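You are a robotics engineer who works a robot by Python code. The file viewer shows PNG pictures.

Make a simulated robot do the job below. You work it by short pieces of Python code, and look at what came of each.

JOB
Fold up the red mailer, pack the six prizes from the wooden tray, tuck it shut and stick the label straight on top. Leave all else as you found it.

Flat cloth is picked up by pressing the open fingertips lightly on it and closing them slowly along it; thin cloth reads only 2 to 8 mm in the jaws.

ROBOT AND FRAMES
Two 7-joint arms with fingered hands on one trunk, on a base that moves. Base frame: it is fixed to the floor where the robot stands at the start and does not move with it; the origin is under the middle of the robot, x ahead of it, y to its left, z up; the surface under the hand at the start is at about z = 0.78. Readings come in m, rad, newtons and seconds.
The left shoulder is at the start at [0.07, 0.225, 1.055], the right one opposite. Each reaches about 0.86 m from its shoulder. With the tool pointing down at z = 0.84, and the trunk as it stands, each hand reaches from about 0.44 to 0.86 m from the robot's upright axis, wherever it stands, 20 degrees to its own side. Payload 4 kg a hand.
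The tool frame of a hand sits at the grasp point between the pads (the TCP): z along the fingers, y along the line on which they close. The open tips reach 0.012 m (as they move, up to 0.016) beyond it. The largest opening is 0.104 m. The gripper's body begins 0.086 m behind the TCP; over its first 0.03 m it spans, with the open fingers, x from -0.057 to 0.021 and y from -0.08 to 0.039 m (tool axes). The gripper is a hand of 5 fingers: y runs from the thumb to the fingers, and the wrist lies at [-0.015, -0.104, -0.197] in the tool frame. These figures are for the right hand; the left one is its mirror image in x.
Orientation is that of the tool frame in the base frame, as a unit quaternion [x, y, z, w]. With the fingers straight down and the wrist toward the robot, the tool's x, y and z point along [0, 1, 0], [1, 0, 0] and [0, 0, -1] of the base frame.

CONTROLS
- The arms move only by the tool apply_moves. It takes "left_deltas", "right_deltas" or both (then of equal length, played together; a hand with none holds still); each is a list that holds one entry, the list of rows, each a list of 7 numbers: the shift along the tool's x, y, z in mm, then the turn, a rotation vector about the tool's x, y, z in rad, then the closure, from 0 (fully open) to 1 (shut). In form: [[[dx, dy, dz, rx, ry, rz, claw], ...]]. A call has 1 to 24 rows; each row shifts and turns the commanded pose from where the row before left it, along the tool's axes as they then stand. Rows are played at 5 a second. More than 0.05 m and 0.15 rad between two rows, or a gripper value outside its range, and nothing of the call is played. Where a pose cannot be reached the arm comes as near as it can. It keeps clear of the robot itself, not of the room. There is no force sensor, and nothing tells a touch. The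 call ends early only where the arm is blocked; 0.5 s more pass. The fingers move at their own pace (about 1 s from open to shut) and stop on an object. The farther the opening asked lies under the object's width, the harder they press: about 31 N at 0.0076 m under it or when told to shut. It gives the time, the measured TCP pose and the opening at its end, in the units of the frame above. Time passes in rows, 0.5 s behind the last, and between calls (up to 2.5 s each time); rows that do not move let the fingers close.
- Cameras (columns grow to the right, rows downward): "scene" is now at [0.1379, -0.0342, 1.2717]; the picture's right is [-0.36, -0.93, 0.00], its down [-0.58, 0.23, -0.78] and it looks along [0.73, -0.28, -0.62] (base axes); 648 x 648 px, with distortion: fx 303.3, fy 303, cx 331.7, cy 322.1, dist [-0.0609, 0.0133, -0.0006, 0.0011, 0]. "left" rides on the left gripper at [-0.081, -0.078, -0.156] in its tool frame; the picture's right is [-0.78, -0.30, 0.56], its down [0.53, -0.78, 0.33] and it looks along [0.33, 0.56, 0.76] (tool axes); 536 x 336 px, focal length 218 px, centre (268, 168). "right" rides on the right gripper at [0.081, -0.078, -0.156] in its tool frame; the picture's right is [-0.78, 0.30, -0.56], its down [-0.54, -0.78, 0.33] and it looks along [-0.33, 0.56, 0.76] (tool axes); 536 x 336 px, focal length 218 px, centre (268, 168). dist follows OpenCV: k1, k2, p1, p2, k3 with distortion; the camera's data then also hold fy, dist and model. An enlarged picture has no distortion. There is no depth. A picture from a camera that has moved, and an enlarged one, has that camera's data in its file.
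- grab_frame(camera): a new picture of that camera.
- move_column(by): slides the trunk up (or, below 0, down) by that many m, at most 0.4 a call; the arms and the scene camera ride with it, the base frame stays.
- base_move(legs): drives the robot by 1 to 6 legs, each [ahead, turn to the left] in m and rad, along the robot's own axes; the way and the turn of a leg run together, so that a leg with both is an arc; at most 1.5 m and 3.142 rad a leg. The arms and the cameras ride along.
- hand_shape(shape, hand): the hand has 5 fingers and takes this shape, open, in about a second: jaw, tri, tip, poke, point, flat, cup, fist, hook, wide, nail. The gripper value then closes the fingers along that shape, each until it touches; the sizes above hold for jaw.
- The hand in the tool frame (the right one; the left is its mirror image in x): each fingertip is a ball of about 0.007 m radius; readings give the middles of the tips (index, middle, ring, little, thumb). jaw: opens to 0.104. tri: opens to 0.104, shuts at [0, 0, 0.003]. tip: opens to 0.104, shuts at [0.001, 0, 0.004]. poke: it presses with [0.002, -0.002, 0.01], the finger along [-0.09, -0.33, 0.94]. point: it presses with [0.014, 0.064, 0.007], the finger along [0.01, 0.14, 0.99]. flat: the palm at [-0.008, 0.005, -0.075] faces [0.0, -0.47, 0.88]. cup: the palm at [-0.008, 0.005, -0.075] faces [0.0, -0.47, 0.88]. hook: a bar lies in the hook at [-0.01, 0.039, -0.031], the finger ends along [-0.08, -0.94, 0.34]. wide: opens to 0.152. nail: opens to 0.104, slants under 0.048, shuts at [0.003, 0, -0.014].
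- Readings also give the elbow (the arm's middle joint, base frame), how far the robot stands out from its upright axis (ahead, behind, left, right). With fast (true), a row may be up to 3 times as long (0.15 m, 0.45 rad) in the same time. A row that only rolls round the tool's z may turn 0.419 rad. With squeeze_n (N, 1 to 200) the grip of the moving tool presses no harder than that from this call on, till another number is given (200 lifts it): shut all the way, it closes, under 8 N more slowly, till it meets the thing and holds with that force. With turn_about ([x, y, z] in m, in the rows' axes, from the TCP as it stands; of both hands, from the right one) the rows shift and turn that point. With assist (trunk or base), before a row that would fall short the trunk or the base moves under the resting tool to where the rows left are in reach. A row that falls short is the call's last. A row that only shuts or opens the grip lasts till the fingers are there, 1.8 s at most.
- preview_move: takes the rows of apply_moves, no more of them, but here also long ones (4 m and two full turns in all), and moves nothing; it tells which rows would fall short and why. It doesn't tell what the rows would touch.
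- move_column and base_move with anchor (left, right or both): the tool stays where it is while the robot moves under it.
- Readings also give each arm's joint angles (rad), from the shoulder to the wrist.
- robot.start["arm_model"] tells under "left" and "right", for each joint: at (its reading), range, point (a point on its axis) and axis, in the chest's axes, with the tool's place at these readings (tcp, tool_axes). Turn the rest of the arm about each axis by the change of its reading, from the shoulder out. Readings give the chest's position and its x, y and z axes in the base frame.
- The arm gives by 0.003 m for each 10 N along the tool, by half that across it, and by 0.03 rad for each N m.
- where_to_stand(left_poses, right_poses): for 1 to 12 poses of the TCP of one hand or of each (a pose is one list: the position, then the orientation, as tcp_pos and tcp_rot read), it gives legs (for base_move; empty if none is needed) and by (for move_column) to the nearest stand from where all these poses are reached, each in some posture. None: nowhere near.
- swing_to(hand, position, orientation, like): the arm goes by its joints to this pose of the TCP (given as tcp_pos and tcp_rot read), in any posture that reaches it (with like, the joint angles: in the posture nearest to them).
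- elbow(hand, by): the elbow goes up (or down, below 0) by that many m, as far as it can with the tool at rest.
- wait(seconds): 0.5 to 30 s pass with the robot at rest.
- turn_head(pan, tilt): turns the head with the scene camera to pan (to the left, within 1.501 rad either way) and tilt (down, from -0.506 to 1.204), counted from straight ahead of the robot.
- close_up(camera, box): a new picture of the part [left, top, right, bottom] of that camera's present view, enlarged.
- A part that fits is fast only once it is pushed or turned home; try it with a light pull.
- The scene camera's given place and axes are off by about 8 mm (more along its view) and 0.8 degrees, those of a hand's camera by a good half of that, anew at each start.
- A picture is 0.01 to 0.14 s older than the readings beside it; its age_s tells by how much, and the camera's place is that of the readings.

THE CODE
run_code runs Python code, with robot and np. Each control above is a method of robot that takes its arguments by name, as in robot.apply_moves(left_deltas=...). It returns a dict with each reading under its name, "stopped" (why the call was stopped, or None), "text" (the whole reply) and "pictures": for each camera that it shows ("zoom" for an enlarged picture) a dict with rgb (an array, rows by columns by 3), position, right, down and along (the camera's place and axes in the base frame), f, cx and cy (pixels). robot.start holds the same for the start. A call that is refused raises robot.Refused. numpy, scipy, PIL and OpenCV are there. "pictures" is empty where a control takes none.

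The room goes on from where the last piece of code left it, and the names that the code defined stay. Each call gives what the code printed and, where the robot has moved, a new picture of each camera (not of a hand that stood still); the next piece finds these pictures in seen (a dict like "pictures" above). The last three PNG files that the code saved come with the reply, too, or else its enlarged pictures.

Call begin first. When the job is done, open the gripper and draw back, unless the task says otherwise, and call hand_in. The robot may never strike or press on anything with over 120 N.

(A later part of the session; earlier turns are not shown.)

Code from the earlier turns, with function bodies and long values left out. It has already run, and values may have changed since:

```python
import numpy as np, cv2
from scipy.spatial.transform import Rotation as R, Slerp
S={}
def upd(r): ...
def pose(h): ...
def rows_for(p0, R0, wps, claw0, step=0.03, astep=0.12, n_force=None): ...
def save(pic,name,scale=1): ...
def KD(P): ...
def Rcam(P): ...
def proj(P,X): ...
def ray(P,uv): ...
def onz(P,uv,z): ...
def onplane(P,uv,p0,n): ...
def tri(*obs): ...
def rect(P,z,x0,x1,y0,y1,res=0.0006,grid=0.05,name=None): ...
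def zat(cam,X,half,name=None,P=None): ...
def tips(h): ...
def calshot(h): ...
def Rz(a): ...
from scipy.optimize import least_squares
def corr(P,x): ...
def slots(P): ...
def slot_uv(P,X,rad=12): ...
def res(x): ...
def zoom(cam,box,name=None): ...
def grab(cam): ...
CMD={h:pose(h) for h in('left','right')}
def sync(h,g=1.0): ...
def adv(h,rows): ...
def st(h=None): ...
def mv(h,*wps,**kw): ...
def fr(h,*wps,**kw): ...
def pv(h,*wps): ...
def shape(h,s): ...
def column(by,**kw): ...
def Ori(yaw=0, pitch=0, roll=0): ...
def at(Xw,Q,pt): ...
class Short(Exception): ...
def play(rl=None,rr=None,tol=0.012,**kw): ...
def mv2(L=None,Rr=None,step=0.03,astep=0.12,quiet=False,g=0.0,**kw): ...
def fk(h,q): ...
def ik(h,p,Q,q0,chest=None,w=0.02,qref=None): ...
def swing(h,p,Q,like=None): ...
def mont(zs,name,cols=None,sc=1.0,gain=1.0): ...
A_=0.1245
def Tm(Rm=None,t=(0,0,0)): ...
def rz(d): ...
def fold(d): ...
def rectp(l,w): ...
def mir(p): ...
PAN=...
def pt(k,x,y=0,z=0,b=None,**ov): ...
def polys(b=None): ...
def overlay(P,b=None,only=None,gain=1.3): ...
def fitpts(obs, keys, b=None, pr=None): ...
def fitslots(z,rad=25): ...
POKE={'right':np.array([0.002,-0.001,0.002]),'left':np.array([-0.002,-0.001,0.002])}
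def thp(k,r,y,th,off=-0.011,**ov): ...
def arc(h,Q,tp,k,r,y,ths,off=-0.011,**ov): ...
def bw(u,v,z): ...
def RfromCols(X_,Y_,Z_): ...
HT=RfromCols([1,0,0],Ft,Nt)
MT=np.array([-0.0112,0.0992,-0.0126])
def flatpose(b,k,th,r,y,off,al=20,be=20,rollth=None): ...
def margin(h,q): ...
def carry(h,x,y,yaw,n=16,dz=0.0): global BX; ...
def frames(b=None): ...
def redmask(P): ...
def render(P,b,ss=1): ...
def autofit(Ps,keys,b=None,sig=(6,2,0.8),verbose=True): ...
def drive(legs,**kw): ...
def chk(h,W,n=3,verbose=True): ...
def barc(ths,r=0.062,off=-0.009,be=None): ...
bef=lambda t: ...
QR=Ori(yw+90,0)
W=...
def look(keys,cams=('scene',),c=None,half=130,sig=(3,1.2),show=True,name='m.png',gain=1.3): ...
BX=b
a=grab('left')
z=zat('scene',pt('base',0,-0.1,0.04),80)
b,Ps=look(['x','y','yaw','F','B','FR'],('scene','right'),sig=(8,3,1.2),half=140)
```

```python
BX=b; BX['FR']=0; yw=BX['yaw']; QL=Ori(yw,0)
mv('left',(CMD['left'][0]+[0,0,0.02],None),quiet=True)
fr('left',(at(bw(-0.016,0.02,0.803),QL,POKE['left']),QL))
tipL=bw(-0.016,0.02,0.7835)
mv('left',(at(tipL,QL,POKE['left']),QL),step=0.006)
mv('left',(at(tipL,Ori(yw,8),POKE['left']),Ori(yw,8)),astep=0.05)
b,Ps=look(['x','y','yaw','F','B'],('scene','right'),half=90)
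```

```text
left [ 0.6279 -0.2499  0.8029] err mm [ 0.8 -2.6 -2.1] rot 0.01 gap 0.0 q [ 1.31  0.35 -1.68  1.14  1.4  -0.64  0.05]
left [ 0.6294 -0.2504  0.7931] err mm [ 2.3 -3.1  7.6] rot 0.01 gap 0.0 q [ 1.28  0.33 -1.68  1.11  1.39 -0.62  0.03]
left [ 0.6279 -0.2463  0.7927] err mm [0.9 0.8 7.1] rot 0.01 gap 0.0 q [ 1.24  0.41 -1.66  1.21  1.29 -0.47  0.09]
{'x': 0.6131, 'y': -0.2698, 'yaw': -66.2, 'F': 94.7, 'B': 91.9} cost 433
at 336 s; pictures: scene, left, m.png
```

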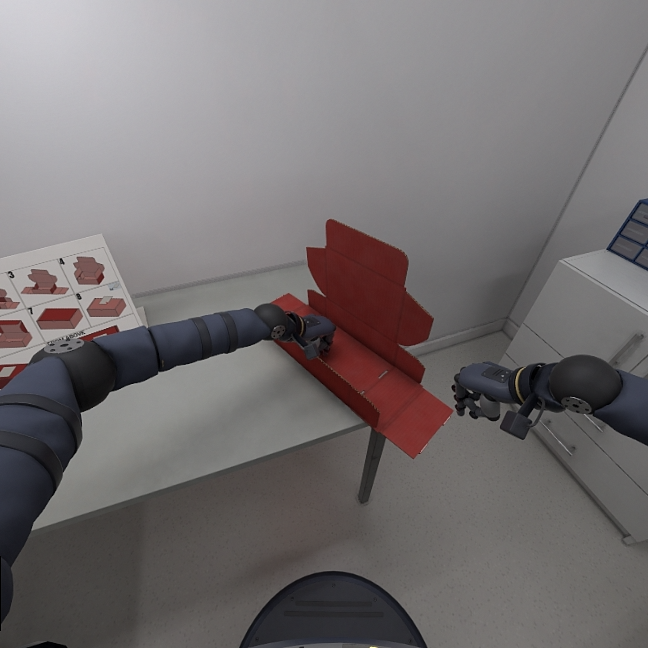

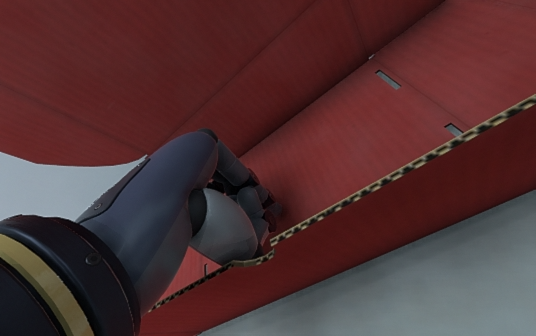

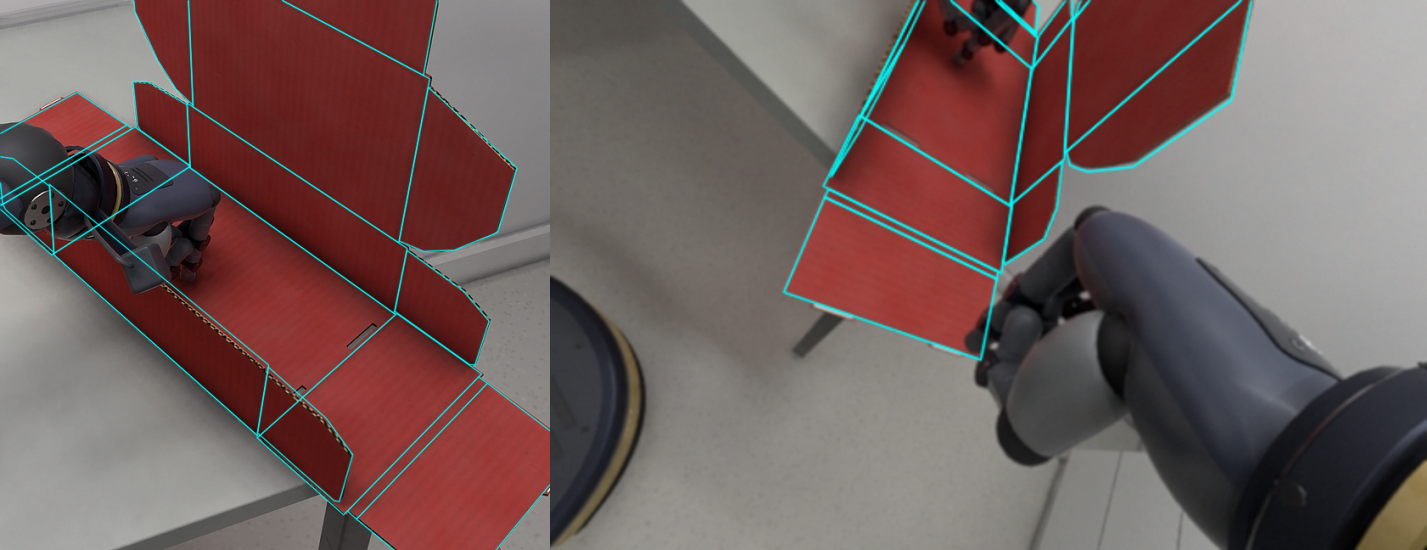

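```python
def cutpix(P):
    im=np.asarray(P['rgb']).astype(np.float32); r_,g_,b_=im[...,0],im[...,1],im[...,2]
    m=(g_-b_>0.10*g_+5)&(r_-g_<0.42*r_)&(r_>g_*0.98)&(g_>35)
    return np.argwhere(m)[:,::-1].astype(float)
def cutedges(b,panels):
    F=frames(b); E=[]
    for k in panels:
        V=np.array(PAN[k][2]); Xw=(np.c_[V,np.full(len(V),-0.0015),np.ones(len(V))]@F[k].T)[:,:3]
        for i in range(len(V)):
            j=(i+1)%len(V)
            if V[i,0]==0 and V[j,0]==0: continue
            if k in('F','B') and V[i,0]!=V[j,0]: continue
            if k=='B' or (k in('L','R','Lr','Rr','lid') and V[i,0]==V[j,0]): continue
            E.append((Xw[i],Xw[j]))
    return E
def edgefit(Ps,keys,panels,b=None,gate=0.012,verbose=True):
    b=dict(b or BX); D=[]
    for P in Ps:
        px=cutpix(P); px=px[::max(1,len(px)//1500)]
        if len(px): D.append((np.array(P['position']),ray(P,px)))
    def dist(bb):
        E=cutedges(bb,panels); out=[]
        for o,d in D:
            best=np.full(len(d),9.0)
            for a_,c_ in E:
                e=c_-a_; w=a_-o; wp=w-d*(d@w)[:,None]; ep=e-d*(d@e)[:,None]
                s=np.clip(-(wp*ep).sum(1)/((ep*ep).sum(1)+1e-12),0,1); best=np.minimum(best,np.linalg.norm(wp+ep*s[:,None],axis=1))
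            out.append(best)
        return np.concatenate(out)
    sc=np.array([0.001 if k in('x','y','z') else 1.0 for k in keys])
    for g in(gate,0.005,0.003):
        sel=dist(b)<g; x0=np.array([b[k] for k in keys])
        if sel.sum()<5: print('no edge'); return b
        def f(x):
            bb=dict(b); bb.update(dict(zip(keys,x0+x*sc))); return np.r_[dist(bb)[sel]*1000,0.1*x]
        o=least_squares(f,np.zeros(len(keys)),loss='soft_l1',diff_step=None,x_scale=1.0,max_nfev=30)
        b.update(dict(zip(keys,map(float,x0+o.x*sc))))
    if verbose: print({k:round(b[k],4 if k in('x','y','z') else 1) for k in keys},'n',int(sel.sum()),'rms',round(float(np.sqrt(np.mean(o.fun**2))),2))
    return b
edgefit([Ps[0]],['F'],['F','FR']); edgefit([grab('left')],['F'],['F','FR'])
mv('left',(at(tipL,Ori(yw,13),POKE['left']),Ori(yw,13)),astep=0.05)
z=zat('scene',pt('base',0,-0.06,0.06),90); edgefit([z],['F'],['F','FR']); b=edgefit([grab('left')],['F'],['F','FR'])
```

```text
{'F': 93.1} n 382 rms 1.11
{'F': 93.0} n 484 rms 0.9
left [ 0.6277 -0.2463  0.7927] err mm [0.8 0.6 7. ] rot 0.012 gap 0.0 q [ 1.21  0.45 -1.66  1.25  1.22 -0.36  0.14]
{'F': 89.2} n 452 rms 1.14
{'F': 87.4} n 522 rms 0.85
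at 337 s; pictures: scene, left, 390_zoom.png
```

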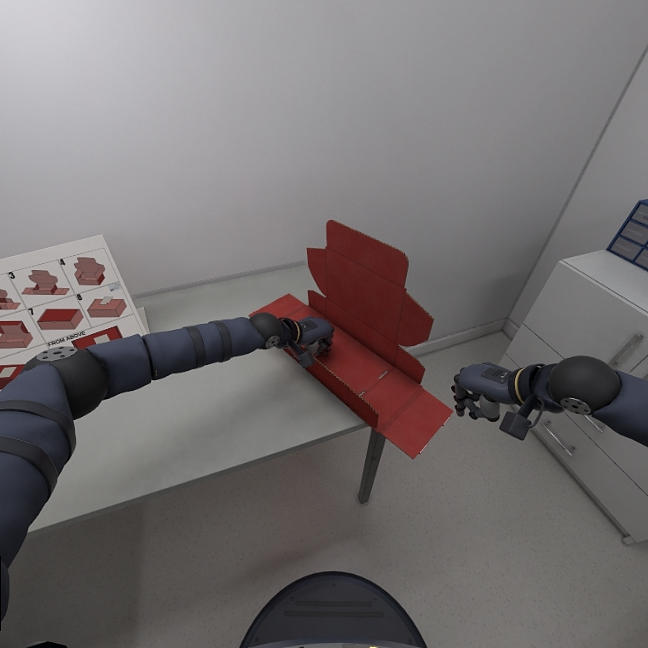

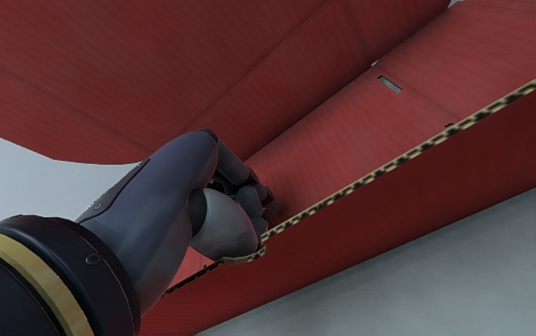

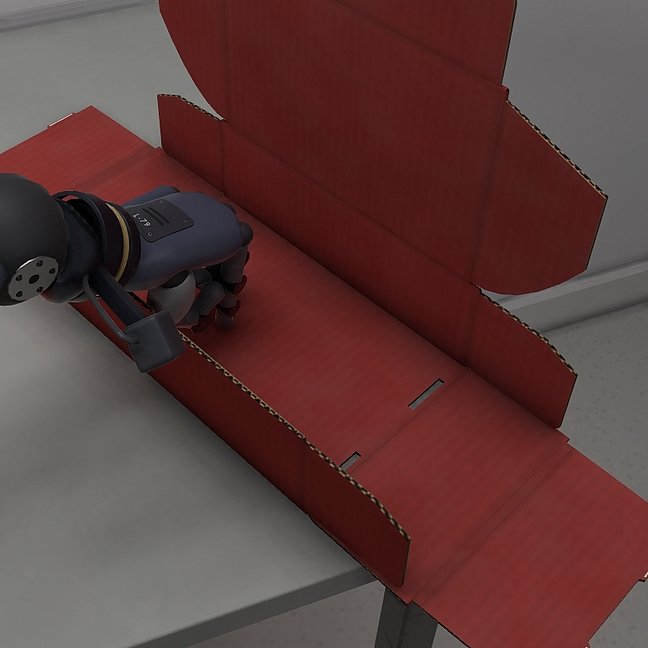

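```python
BX['F']=88.5; BX['FR']=0; QR=Ori(yw+85,0)
s0=thp('FR',0.060,-0.058,-22,-0.010)
fr('right',(at(bw(0.0,-0.27,0.885),QR,POKE['right']),QR),(at(bw(-0.12,-0.23,0.885),QR,POKE['right']),QR),(at(s0+[0,0,0.03],QR,POKE['right']),QR))
fr('right',(at(s0,QR,POKE['right']),QR),step=0.015)
mv('right',*arc('right',QR,POKE['right'],'FR',0.060,-0.058,np.arange(-10,36,5),off=-0.010))
BX['FR']=30
print(S['right_fingertips'][0]); st('left')
z=zat('scene',pt('base',0,-0.06,0.06),90); H=grab('left')
mont([overlay(z),cv2.resize(overlay(grab('right')),(1034,648))],'m.png',sc=0.85)
```

```text
right [ 0.4073 -0.2358  0.8725] err mm [-1.   1.2  0.4] rot 0.005 gap 0.0 q [ 0.8   0.62 -1.08  2.17  0.68 -1.35  0.61]
right [ 0.4071 -0.2365  0.8431] err mm [-1.2  0.5  1. ] rot 0.002 gap 0.0 q [ 0.75  0.63 -1.11  2.13  0.62 -1.27  0.6 ]
right [ 0.4293 -0.2905  0.8434] err mm [ 0.4  0.7 -0.3] rot 0.004 gap 0.0 q [ 0.79  0.73 -1.07  2.04  0.76 -1.16  0.46]
[0.0019, 0.0005, 0.003]
left [ 0.6279 -0.2497  0.7933] err mm [ 1.  -2.8  7.6] rot 0.011 gap 0.0 q [ 1.21  0.44 -1.66  1.25  1.21 -0.36  0.15]
at 343 s; pictures: scene, right, m.png
```

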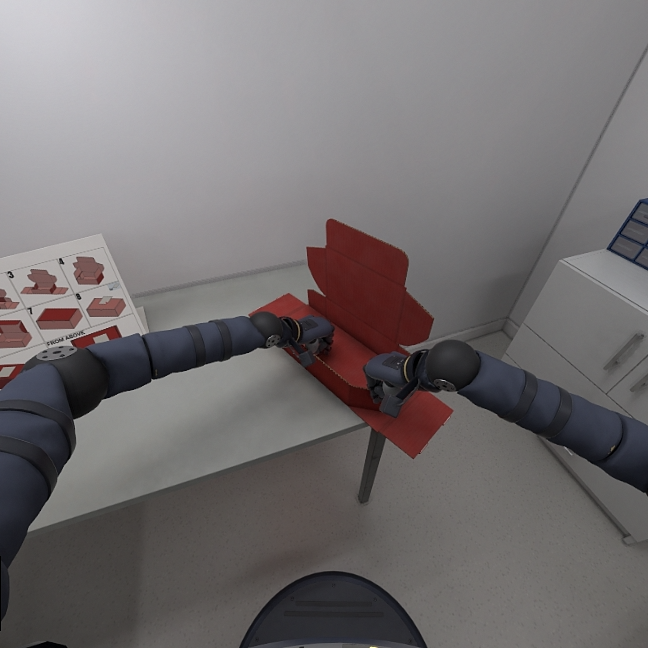

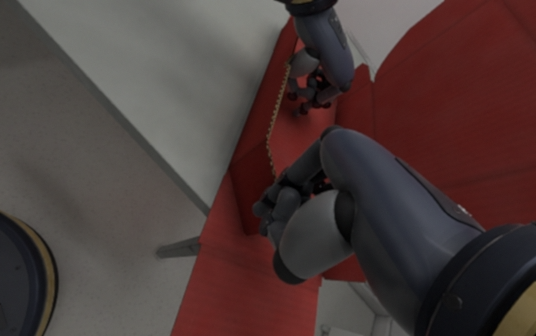

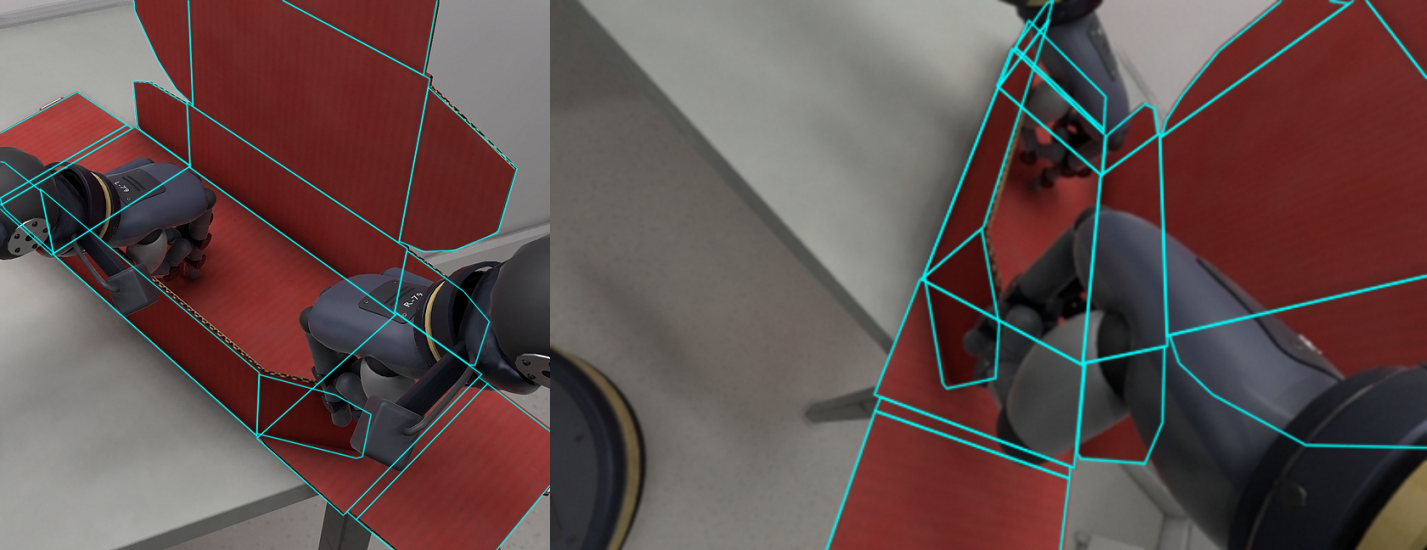

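```python
mv('right',*arc('right',QR,POKE['right'],'FR',0.060,-0.058,np.arange(42,134,7),off=-0.010))
BX['FR']=130; H=grab('left'); H2=grab('right'); edgefit([H,H2],['F','FR'],['F','FR'])
mv('right',*arc('right',QR,POKE['right'],'FR',0.062,-0.058,np.arange(120,59,-15),off=-0.010))
fr('right',(at(bw(-0.02,-0.26,0.87),QR,POKE['right']),QR),(at(bw(0.10,-0.30,0.87),QR,POKE['right']),QR))
BX['FR']=92
z=zat('scene',pt('base',0,-0.08,0.04),80); b=edgefit([z,grab('right')],['F','FR'],['F','FR'],gate=0.02)
mont([cv2.resize(overlay(H2),(1034,648)),overlay(z,b)],'m.png',sc=0.85)
```

```text
right [ 0.5218 -0.2783  0.8422] err mm [ 2.  -0.4 -2.1] rot 0.002 gap 0.0 q [ 0.91  0.5  -1.08  1.69  0.81 -1.13  0.34]
{'F': 84.7, 'FR': 136.9} n 1229 rms 1.27
right [ 0.4529 -0.3061  0.8426] err mm [ 1.  -0.5 -1.7] rot 0.001 gap 0.0 q [ 0.81  0.71 -1.06  1.94  0.8  -1.12  0.4 ]
right [ 0.3817 -0.4829  0.8706] err mm [ 1.3  1.  -1.4] rot 0.001 gap 0.0 q [ 0.74  1.2  -0.91  1.92  1.31 -0.9  -0.07]
{'F': 84.9, 'FR': 96.9} n 578 rms 0.92
at 351 s; pictures: scene, right, m.png
```

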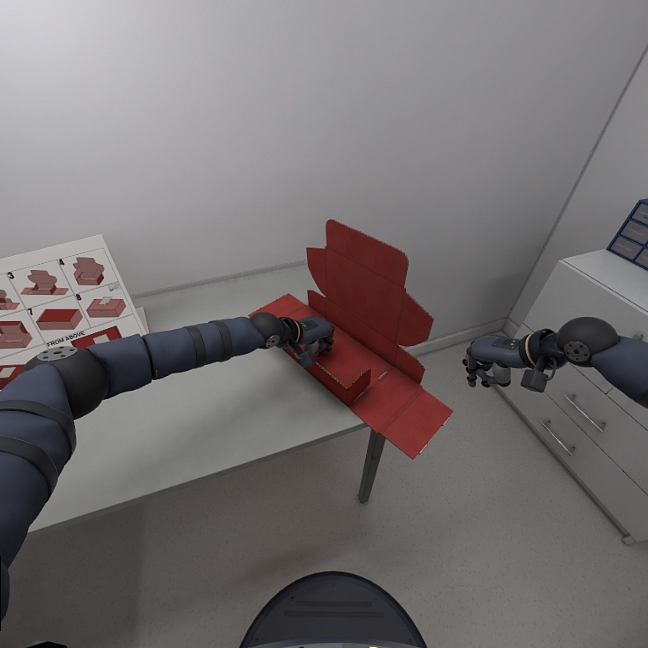

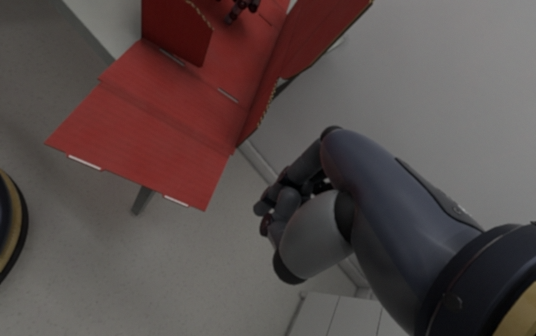

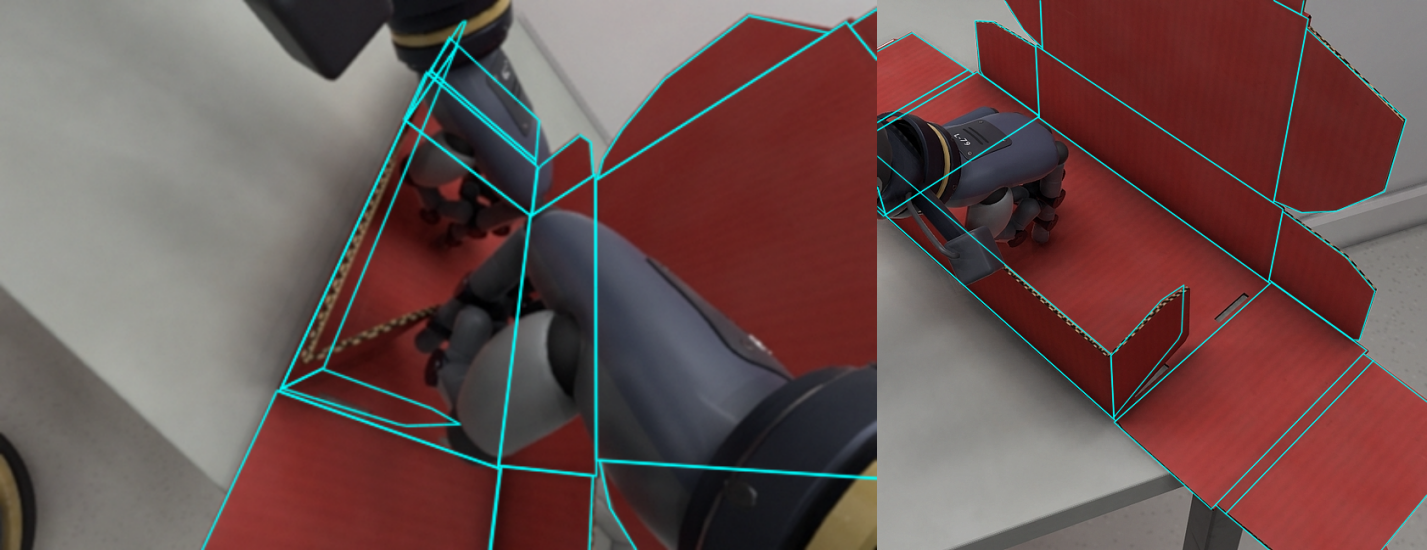

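```python
BX=b; QL=Ori(yw,0)
mv('left',(at(tipL+[0,0,0.005],QL,POKE['left']),QL),(at(tipL+[0,0,0.02],QL,POKE['left']),QL),quiet=True)
fr('left',(at(bw(0.034,0.01,0.803),QL,POKE['left']),QL))
tipL=bw(0.034,0.01,0.7835)
mv('left',(at(tipL,QL,POKE['left']),QL),step=0.006)
def flatQ(h,head,slope):
    Fd=R.from_euler('ZY',[head,slope],degrees=True); f=Fd.apply([1,0,0]); up=Fd.apply([0,0,1])
    X_=up if h=='right' else -up
    return RfromCols(X_,f,np.cross(X_,f))*HT.inv()
for pch in(-4,-8):
    mv('left',(at(tipL,Ori(yw,pch),POKE['left']),Ori(yw,pch)),astep=0.05,quiet=True)
    b,Ps=look(['x','y','yaw','B'],('scene',),half=130,sig=(1.5,),show=False)
    if b['B']<90.3: break
BX=b
fr('right',(at(bw(0.20,-0.32,0.90),QR,POKE['right']),QR))
shape('right','flat')
Qf=flatQ('right',yw+90+20,15); s0=thp('BR',0.060,0.048,-25,-0.010)
W=[(at(bw(0.17,-0.28,0.86),flatQ('right',yw+90,15),MT),flatQ('right',yw+90,15)),(at(s0,Qf,MT),Qf)]
chk('right',W); pv('right',*W); save(overlay(Ps[0]),'m.png')
```

```text
left [ 0.6387 -0.2973  0.8042] err mm [ 0.6 -0.2 -0.8] rot 0.007 gap 0.0 q [ 1.29  0.16 -1.62  0.88  1.47 -0.68 -0.09]
left [ 0.6403 -0.2992  0.7928] err mm [ 2.2 -2.1  7.3] rot 0.01 gap 0.0 q [ 1.28  0.14 -1.65  0.84  1.51 -0.64 -0.11]
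{'x': 0.6132, 'y': -0.2703, 'yaw': -66.1, 'B': 88.5} cost 289
right [ 0.4045 -0.5857  0.9017] err mm [ 1.4 -1.5 -0.3] rot 0.004 gap 0.0 q [ 0.86  1.16 -0.86  1.57  1.58 -1.02 -0.45]
[ 0.36  1.12 -0.64  1.25  2.67 -1.2  -0.17] 0.0 0.19 elb [-0.04 -0.58  1.04] wr [ 0.22 -0.7   0.93]
[ 0.79  0.71 -0.86  0.76  2.39 -1.57 -0.21] 0.0 0.44 elb [ 0.1  -0.54  1.  ] wr [ 0.36 -0.67  0.9 ]
every row is in reach
right fingertips at the last pose, as now bent (base frame): [[0.5, -0.452, 0.852], [0.508, -0.451, 0.83], [0.494, -0.459, 0.812], [0.468, -0.479, 0.796], [0.481, -0.482, 0.898]]
at 358 s; pictures: scene, right, left, m.png
```

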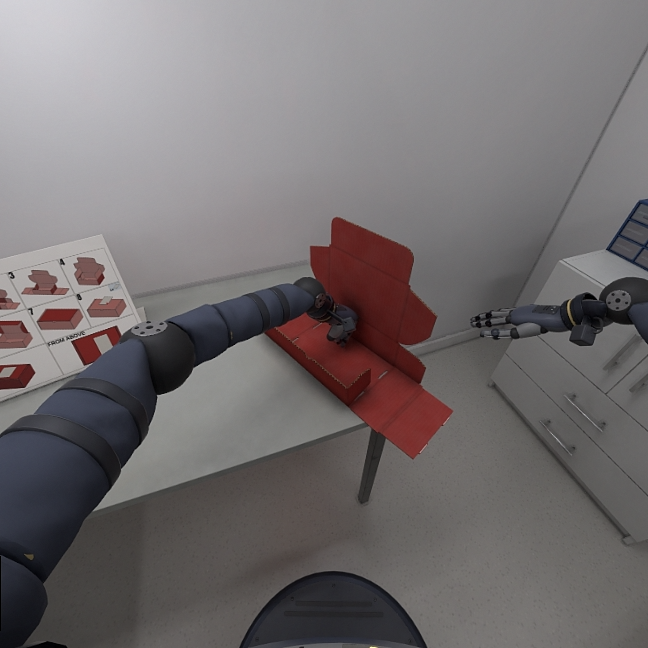

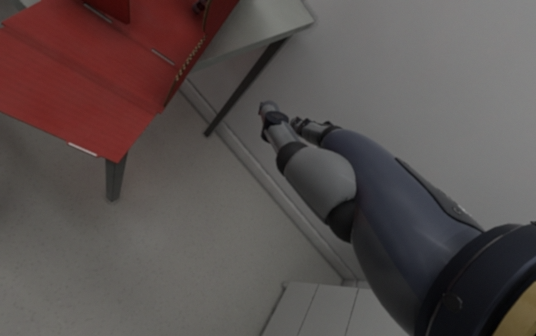

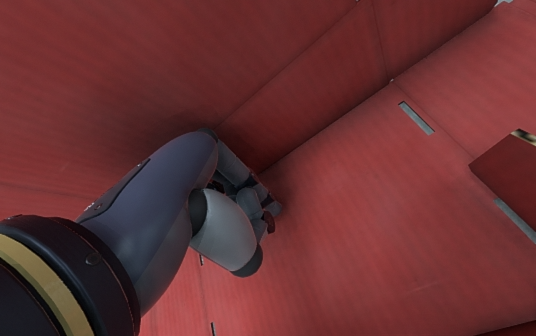

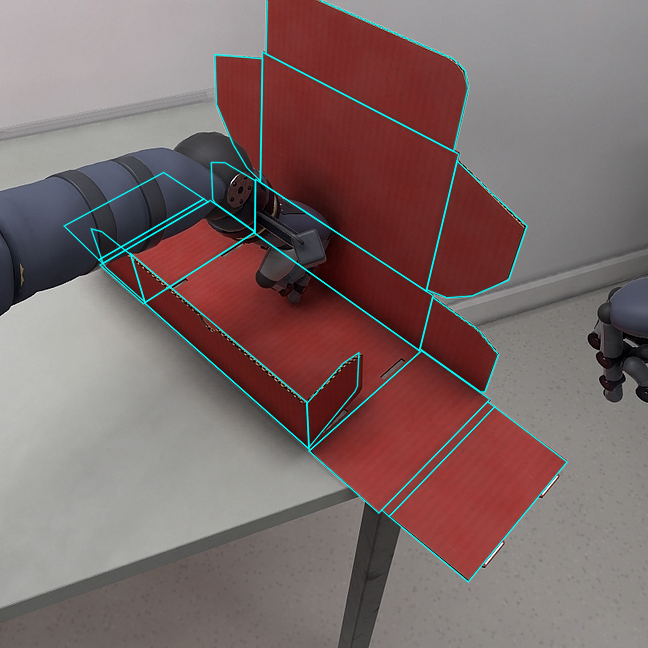

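```python
fr('right',*W,step=0.025)
def earflat(h,k,ths,r=0.060,hh=0.050,off=-0.009,sgn=1):
    out=[]
    for t in ths:
        Qf=flatQ(h,BX['yaw']+sgn*(90+np.interp(t,[0,50,130],[20,5,-10])),15)
        out.append((at(thp(k,r,hh*(1 if k in('BR','FL') else -1),t,off),Qf,MT),Qf,None,1))
    return out
mv('right',*earflat('right','BR',np.arange(-14,53,6)))
BX['BR']=48
z1=zat('scene',pt('base',0,-0.08,0.04),90); print(S['right_fingertips'][1]); 
b=edgefit([z1],['BR'],['BR'],gate=0.015); save(overlay(z1,b),'m.png')
```

```text
right [ 0.4081 -0.4608  0.8621] err mm [ 0.6 -2.5  0.1] rot 0.002 gap 0.0 q [ 0.76  0.68 -0.75  0.75  2.31 -1.6  -0.18]
right [ 0.3834 -0.3625  0.8657] err mm [ 0.6 -1.7 -0.3] rot 0.008 gap 0.0 q [ 0.32  0.92 -0.66  1.55  2.39 -0.89  0.01]
[-0.0104, 0.1056, -0.0191]
{'BR': 48.9} n 99 rms 0.82
at 365 s; pictures: scene, right, m.png
```

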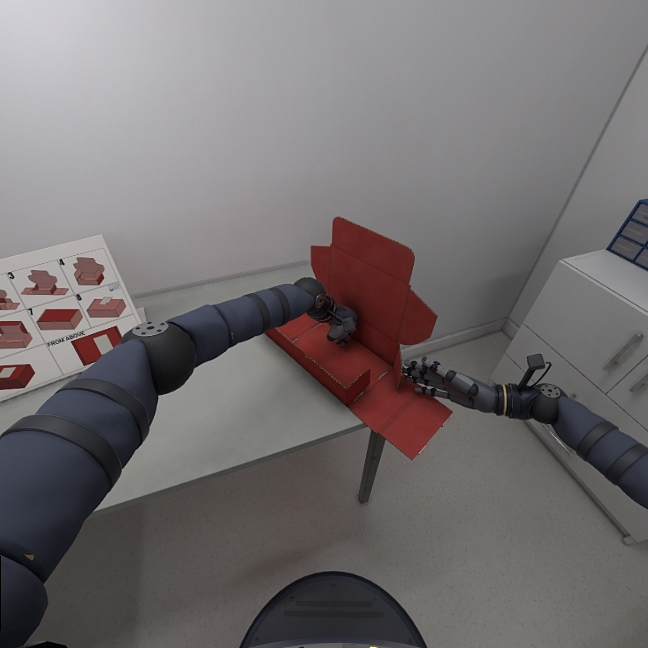

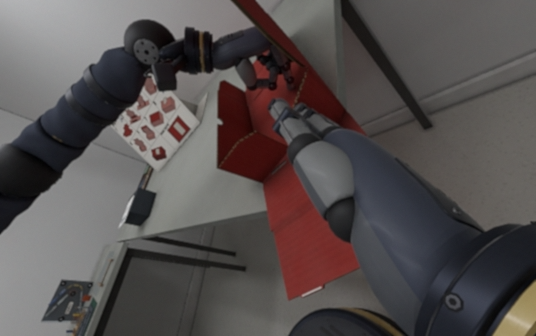

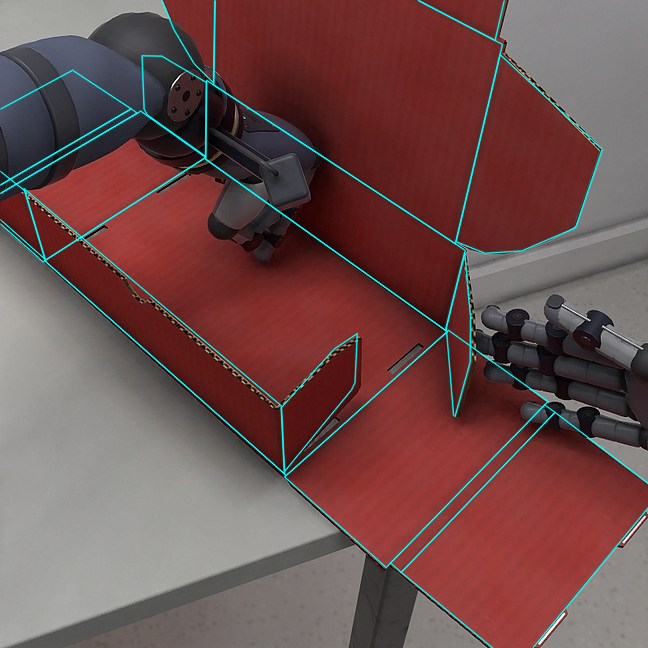

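```python
mv('right',*earflat('right','BR',np.arange(58,137,6)))
BX['BR']=133
z1=zat('scene',pt('base',0,-0.08,0.04),90); b=edgefit([z1],['BR'],['BR'],gate=0.015); o1=overlay(z1,b)
mv('right',*earflat('right','BR',np.arange(125,69,-14)))
Qf=CMD['right'][1]
fr('right',(at(bw(0.04,-0.27,0.85),Qf,MT),Qf),(at(bw(0.10,-0.31,0.88),Qf,MT),Qf))
BX['BR']=95
b,Ps=look(['x','y','yaw','B'],('scene',),half=130,sig=(1.5,),show=False); BX=b
z=zat('scene',pt('base',0,-0.08,0.04),70); b=edgefit([z],['F','FR','BR'],['F','FR','BR'],gate=0.015)
mont([o1,overlay(z,b)],'m.png',sc=0.85)
```

```text
right [ 0.4592 -0.2983  0.8647] err mm [-1.8  0.6 -1.5] rot 0.005 gap 0.0 q [ 0.42  0.81 -0.84  1.67  2.19 -0.42  0.26]
no edge
right [ 0.4037 -0.3246  0.8659] err mm [ 0.3  0.2 -0.6] rot 0.01 gap 0.0 q [ 0.31  0.9  -0.71  1.66  2.33 -0.67  0.08]
right [ 0.2772 -0.4612  0.9107] err mm [-0.7  1.9 -1.2] rot 0.008 gap 0.0 q [-0.26  1.09  0.    1.65  2.48 -1.1  -0.02]
{'x': 0.6139, 'y': -0.2699, 'yaw': -66.7, 'B': 82.5} cost 58
{'F': 85.0, 'FR': 96.9, 'BR': 95.4} n 1288 rms 0.97
at 372 s; pictures: scene, right, m.png
```

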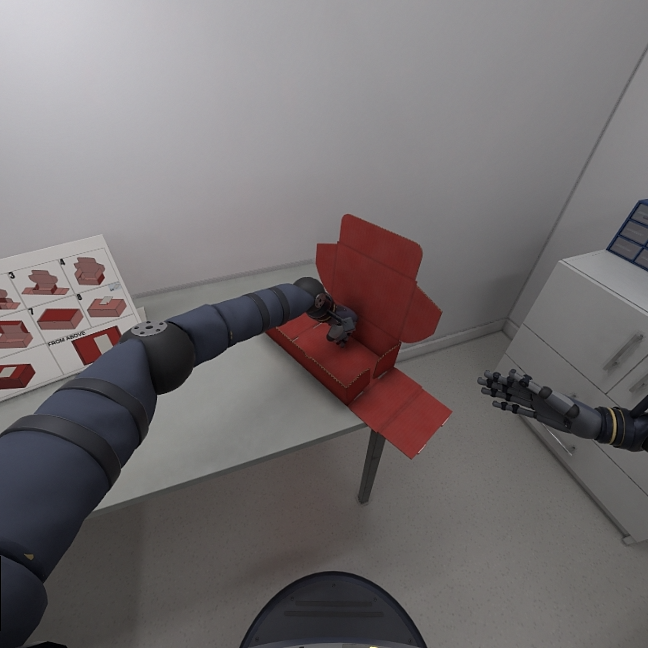

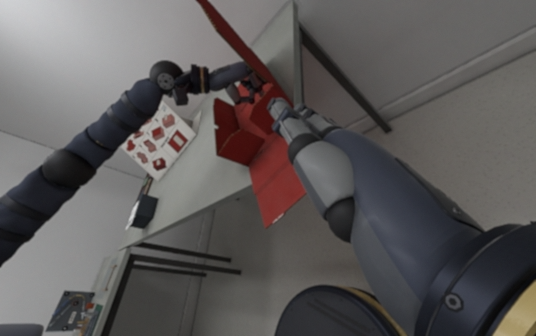

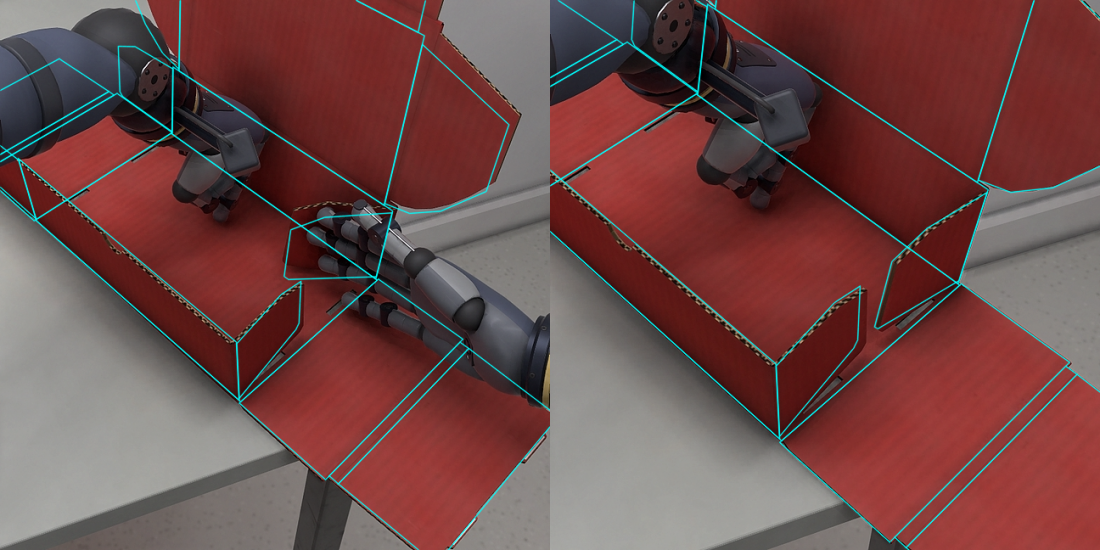

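```python
BX=b; yw=BX['yaw']; QL=Ori(yw,0)
mv('left',(at(tipL+[0,0,0.004],QL,POKE['left']),QL),(at(tipL+[0,0,0.02],QL,POKE['left']),QL),quiet=True)
fr('left',(at(bw(0.005,0.03,0.803),QL,POKE['left']),QL))
tipL=bw(0.005,0.03,0.7835)
mv('left',(at(tipL,QL,POKE['left']),QL),step=0.006)
Qf=flatQ('right',yw+90+20,15)
W=[(at(bw(0.15,-0.26,0.86),Qf,MT),Qf),(at(bw(0.125,-0.095,0.84),Qf,MT),Qf)]
chk('right',W)
fr('right',*W,step=0.025)
mv('right',*arc('right',Qf,MT,'B',0.058,-0.095,[76,82,88,93,98,102],off=-0.009))
b,Ps=look(['B'],('scene',),half=130,sig=(3,1.5,),show=False)
mv('right',*arc('right',Qf,MT,'B',0.058,-0.095,[90,70],off=-0.009))
b,Ps=look(['x','y','yaw','B'],('scene',),half=130,sig=(3,1.5,),show=True)
```

```text
left [ 0.6459 -0.2617  0.8056] err mm [0.2 1.  0.6] rot 0.002 gap 0.0 q [ 1.3   0.27 -1.64  0.99  1.48 -0.67 -0.09]
left [ 0.6466 -0.2641  0.7927] err mm [ 0.9 -1.4  7.2] rot 0.006 gap 0.0 q [ 1.26  0.25 -1.62  0.94  1.48 -0.65 -0.13]
[ 0.61  0.8  -0.43  0.84  2.19 -1.77 -0.12] 0.0 0.23 elb [ 0.06 -0.55  0.99] wr [ 0.29 -0.74  0.93]
[ 0.93  0.43 -0.57  0.42  2.02 -1.67 -0.2 ] 0.0 0.34 elb [ 0.19 -0.49  1.01] wr [ 0.43 -0.65  0.91]
right [ 0.4831 -0.4308  0.8732] err mm [1.8 1.5 1.3] rot 0.004 gap 0.0 q [ 0.93  0.42 -0.56  0.43  2.01 -1.66 -0.19]
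right [ 0.4635 -0.3897  0.8738] err mm [ 0.7 -0.3  0.3] rot 0.007 gap 0.0 q [ 0.71  0.52 -0.54  0.87  2.07 -1.5  -0.02]
{'B': 91.7} cost 514
right [ 0.476  -0.4198  0.8653] err mm [ 0.7 -1.5 -1.1] rot 0.005 gap 0.0 q [ 0.85  0.45 -0.56  0.56  2.04 -1.62 -0.15]
{'x': 0.614, 'y': -0.2709, 'yaw': -66.8, 'B': 91.8} cost 88
at 380 s; pictures: scene, right, left, m.png
```

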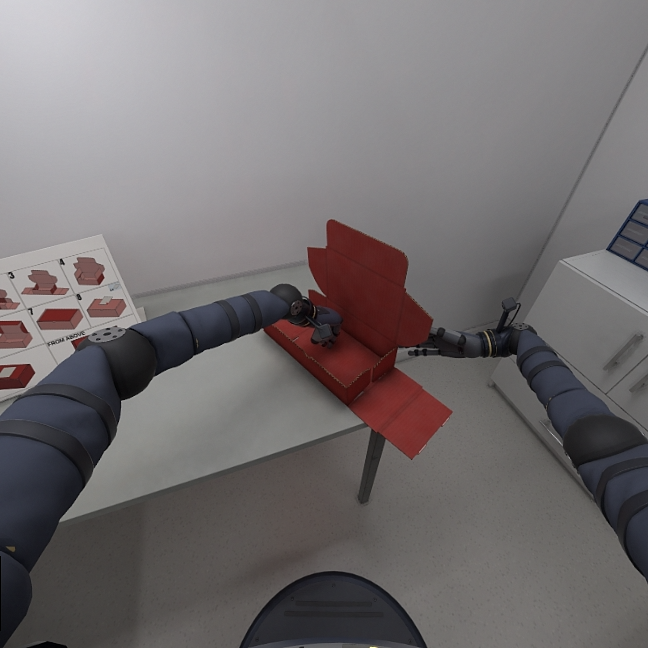

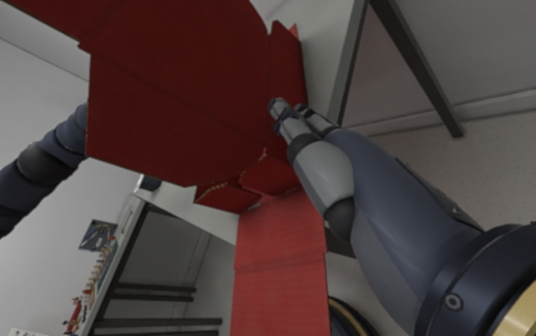

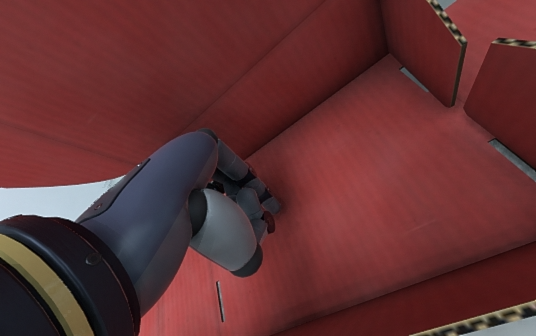

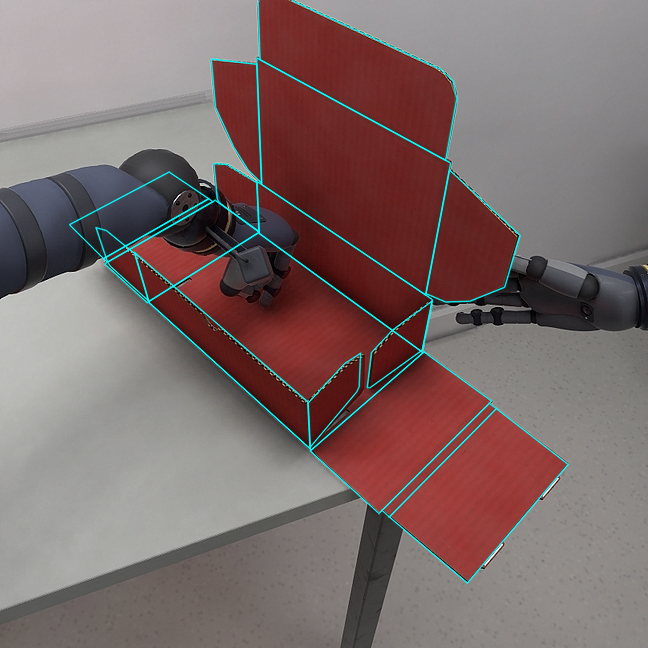

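```python
BX=b; yw=BX['yaw']; QL=Ori(yw,0)
fr('right',(at(bw(0.15,-0.27,0.85),Qf,MT),Qf),(at(bw(0.12,-0.36,0.88),Qf,MT),Qf),quiet=True)
def seat(h,u,v,Q,z=0.7835,up=0.02):
    mv(h,(CMD[h][0]+[0,0,up],None),quiet=True)
    fr(h,(at(bw(u,v,0.803),Q,POKE[h]),Q),quiet=True)
    mv(h,(at(bw(u,v,z),Q,POKE[h]),Q),step=0.006)
seat('left',0.030,0.04,QL); tipL=bw(0.030,0.04,0.7835)
for pch in(-3,-5,-7):
    mv('left',(at(tipL,Ori(yw,pch),POKE['left']),Ori(yw,pch)),astep=0.05,quiet=True)
    b,Ps=look(['B'],('scene',),half=130,sig=(1.5,),show=False)
    if b['B']<89.8: break
BX=b
mv('left',(at(tipL,QL,POKE['left']),QL),quiet=True)
QL=Ori(yw,8); seat('left',0.005,0.075,QL)
shape('right','jaw')
JT=np.array([0,-0.059,0.002])
Qj=Ori(yw+90,70)
def sz(s,z,u=-0.012,side=-1): return pt('base',u,side*(A_-s),z)
W=[(at(sz(-0.22,0.05),Qj,JT),Qj),(at(sz(-0.20,-0.018),Qj,JT),Qj),(at(sz(-0.15,-0.018),Qj,JT),Qj),(at(sz(-0.011,0.155),Qj,JT),Qj),(at(sz(-0.011,0.05),Ori(yw+90,85),JT),Ori(yw+90,85)),(sz(0.003,0.025),Ori(yw+90,0))]
chk('right',W); pv('right',*W);
```

```text
left [ 0.6661 -0.2838  0.7924] err mm [ 1.3 -0.9  6.9] rot 0.01 gap 0.0 q [ 1.26  0.13 -1.58  0.72  1.59 -0.67 -0.3 ]
{'B': 92.0} cost 336
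{'B': 90.0} cost 299
{'B': 88.9} cost 551
left [ 0.6886 -0.2475  0.7924] err mm [ 1.6 -1.7  6.8] rot 0.008 gap 0.0 q [ 1.2   0.3  -1.51  0.86  1.63 -0.55 -0.41]
[-0.37  0.09  0.45  1.93  2.11 -1.15 -1.65] 0.0 0.49 elb [-0.11 -0.28  0.86] wr [ 0.11 -0.49  0.86]
[-0.3   0.04  0.4   1.69  2.1  -1.23 -1.84] 0.0 0.44 elb [-0.09 -0.27  0.85] wr [ 0.13 -0.48  0.79]
[-0.22  0.01  0.33  1.66  2.03 -1.16 -1.85] 0.0 0.41 elb [-0.06 -0.27  0.85] wr [ 0.18 -0.46  0.79]
[ 0.08 -0.03  0.07  1.94  1.51 -0.8  -1.23] 0.0 0.37 elb [ 0.04 -0.29  0.85] wr [ 0.3  -0.41  0.96]
[ 0.06 -0.21  0.29  1.49  2.01 -1.17 -1.96] 0.0 0.19 elb [ 0.05 -0.23  0.85] wr [ 0.3  -0.41  0.81]
[ 0.36 -0.17 -0.03  1.7   0.25 -1.56 -0.64] 0.0 0.23 elb [ 0.14 -0.27  0.88] wr [ 0.41 -0.36  1.01]
every row is in reach
right fingertips at the last pose, as now bent (base frame): [[0.545, -0.281, 0.804], [0.555, -0.294, 0.804], [0.562, -0.309, 0.808], [0.567, -0.324, 0.828], [0.442, -0.332, 0.807]]
at 393 s; pictures: scene, right, left, 452_zoom.png, 455_zoom.png, 458_zoom.png
```

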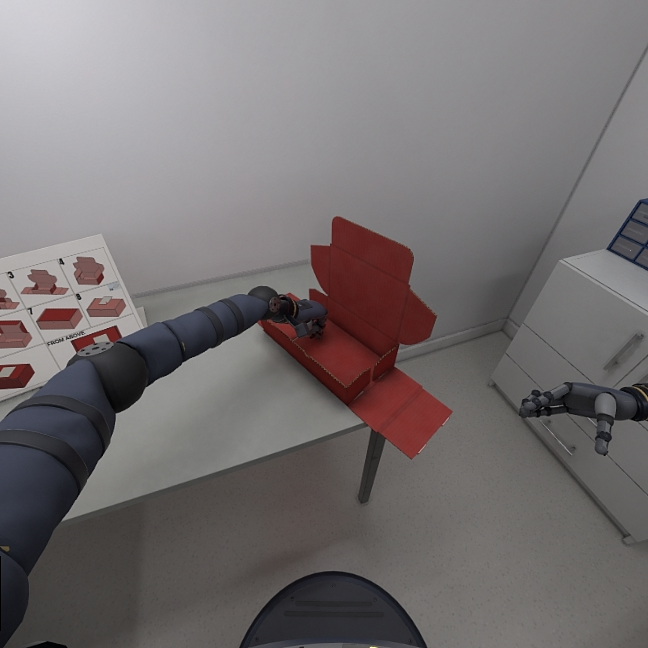

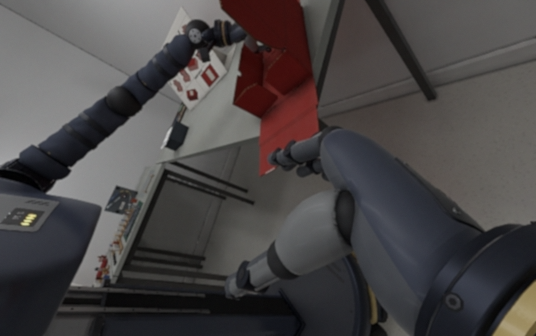

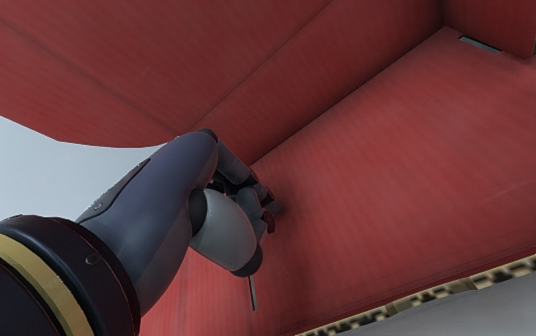

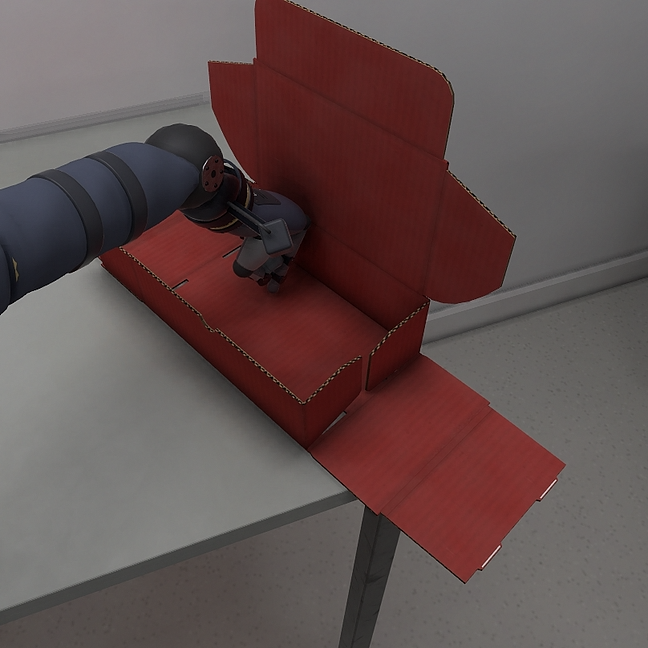

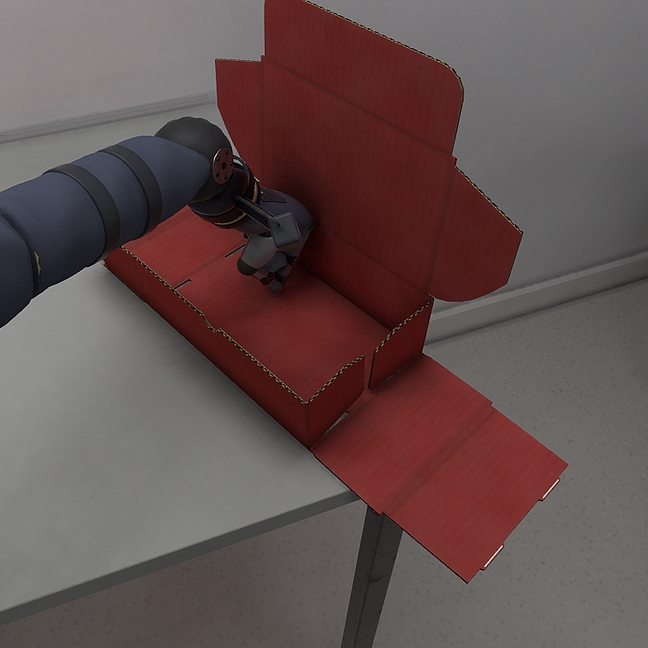

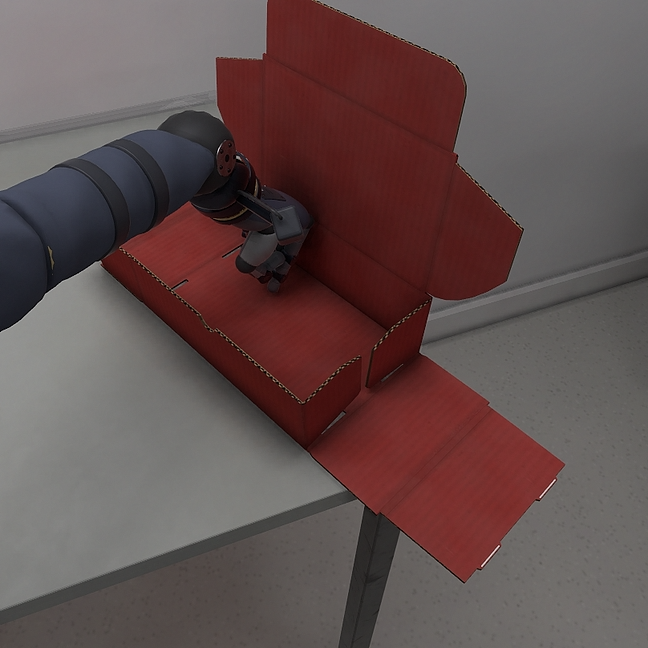

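```python
fr('right',W[0],W[1],step=0.03)
mv('right',W[2],step=0.015)
def sarc(k,r,ths,Q,tp,off=-0.012,y=0.0): return [(at(pt(k,r,y,off,**{k:t}),Q,tp),Q,None,1) for t in ths]
# R frame: local y = +u
mv('right',*sarc('R',0.150,np.arange(3,60,4),Qj,JT,y=-0.012),*sarc('R',0.150,np.arange(62,91,4),Qj,JT,off=-0.010,y=-0.012))
BX['R']=89
z=zat('scene',pt('base',0,-0.08,0.06),80); 
mont([overlay(z),cv2.resize(overlay(grab('right')),(1034,648))],'m.png',sc=0.85); st('left')
```

```text
right [ 0.3277 -0.3818  0.8221] err mm [-0.1 -1.2  1. ] rot 0.004 gap 0.1029 q [-0.36  0.2   0.26  1.69  2.29 -1.09 -1.95]
right [ 0.3728 -0.3609  0.8199] err mm [-1.   0.  -1.2] rot 0.003 gap 0.0965 q [-0.27  0.2   0.13  1.66  2.29 -0.98 -1.99]
right [ 0.5024 -0.306   0.9896] err mm [-0.1 -0.3  0.5] rot 0.004 gap 0.0931 q [ 0.13  0.4  -0.29  1.93  1.94 -0.33 -1.38]
left [ 0.6867 -0.2459  0.7913] err mm [-0.3 -0.1  5.7] rot 0.005 gap 0.0 q [ 1.2   0.3  -1.51  0.87  1.63 -0.55 -0.41]
at 405 s; pictures: scene, right, m.png
```

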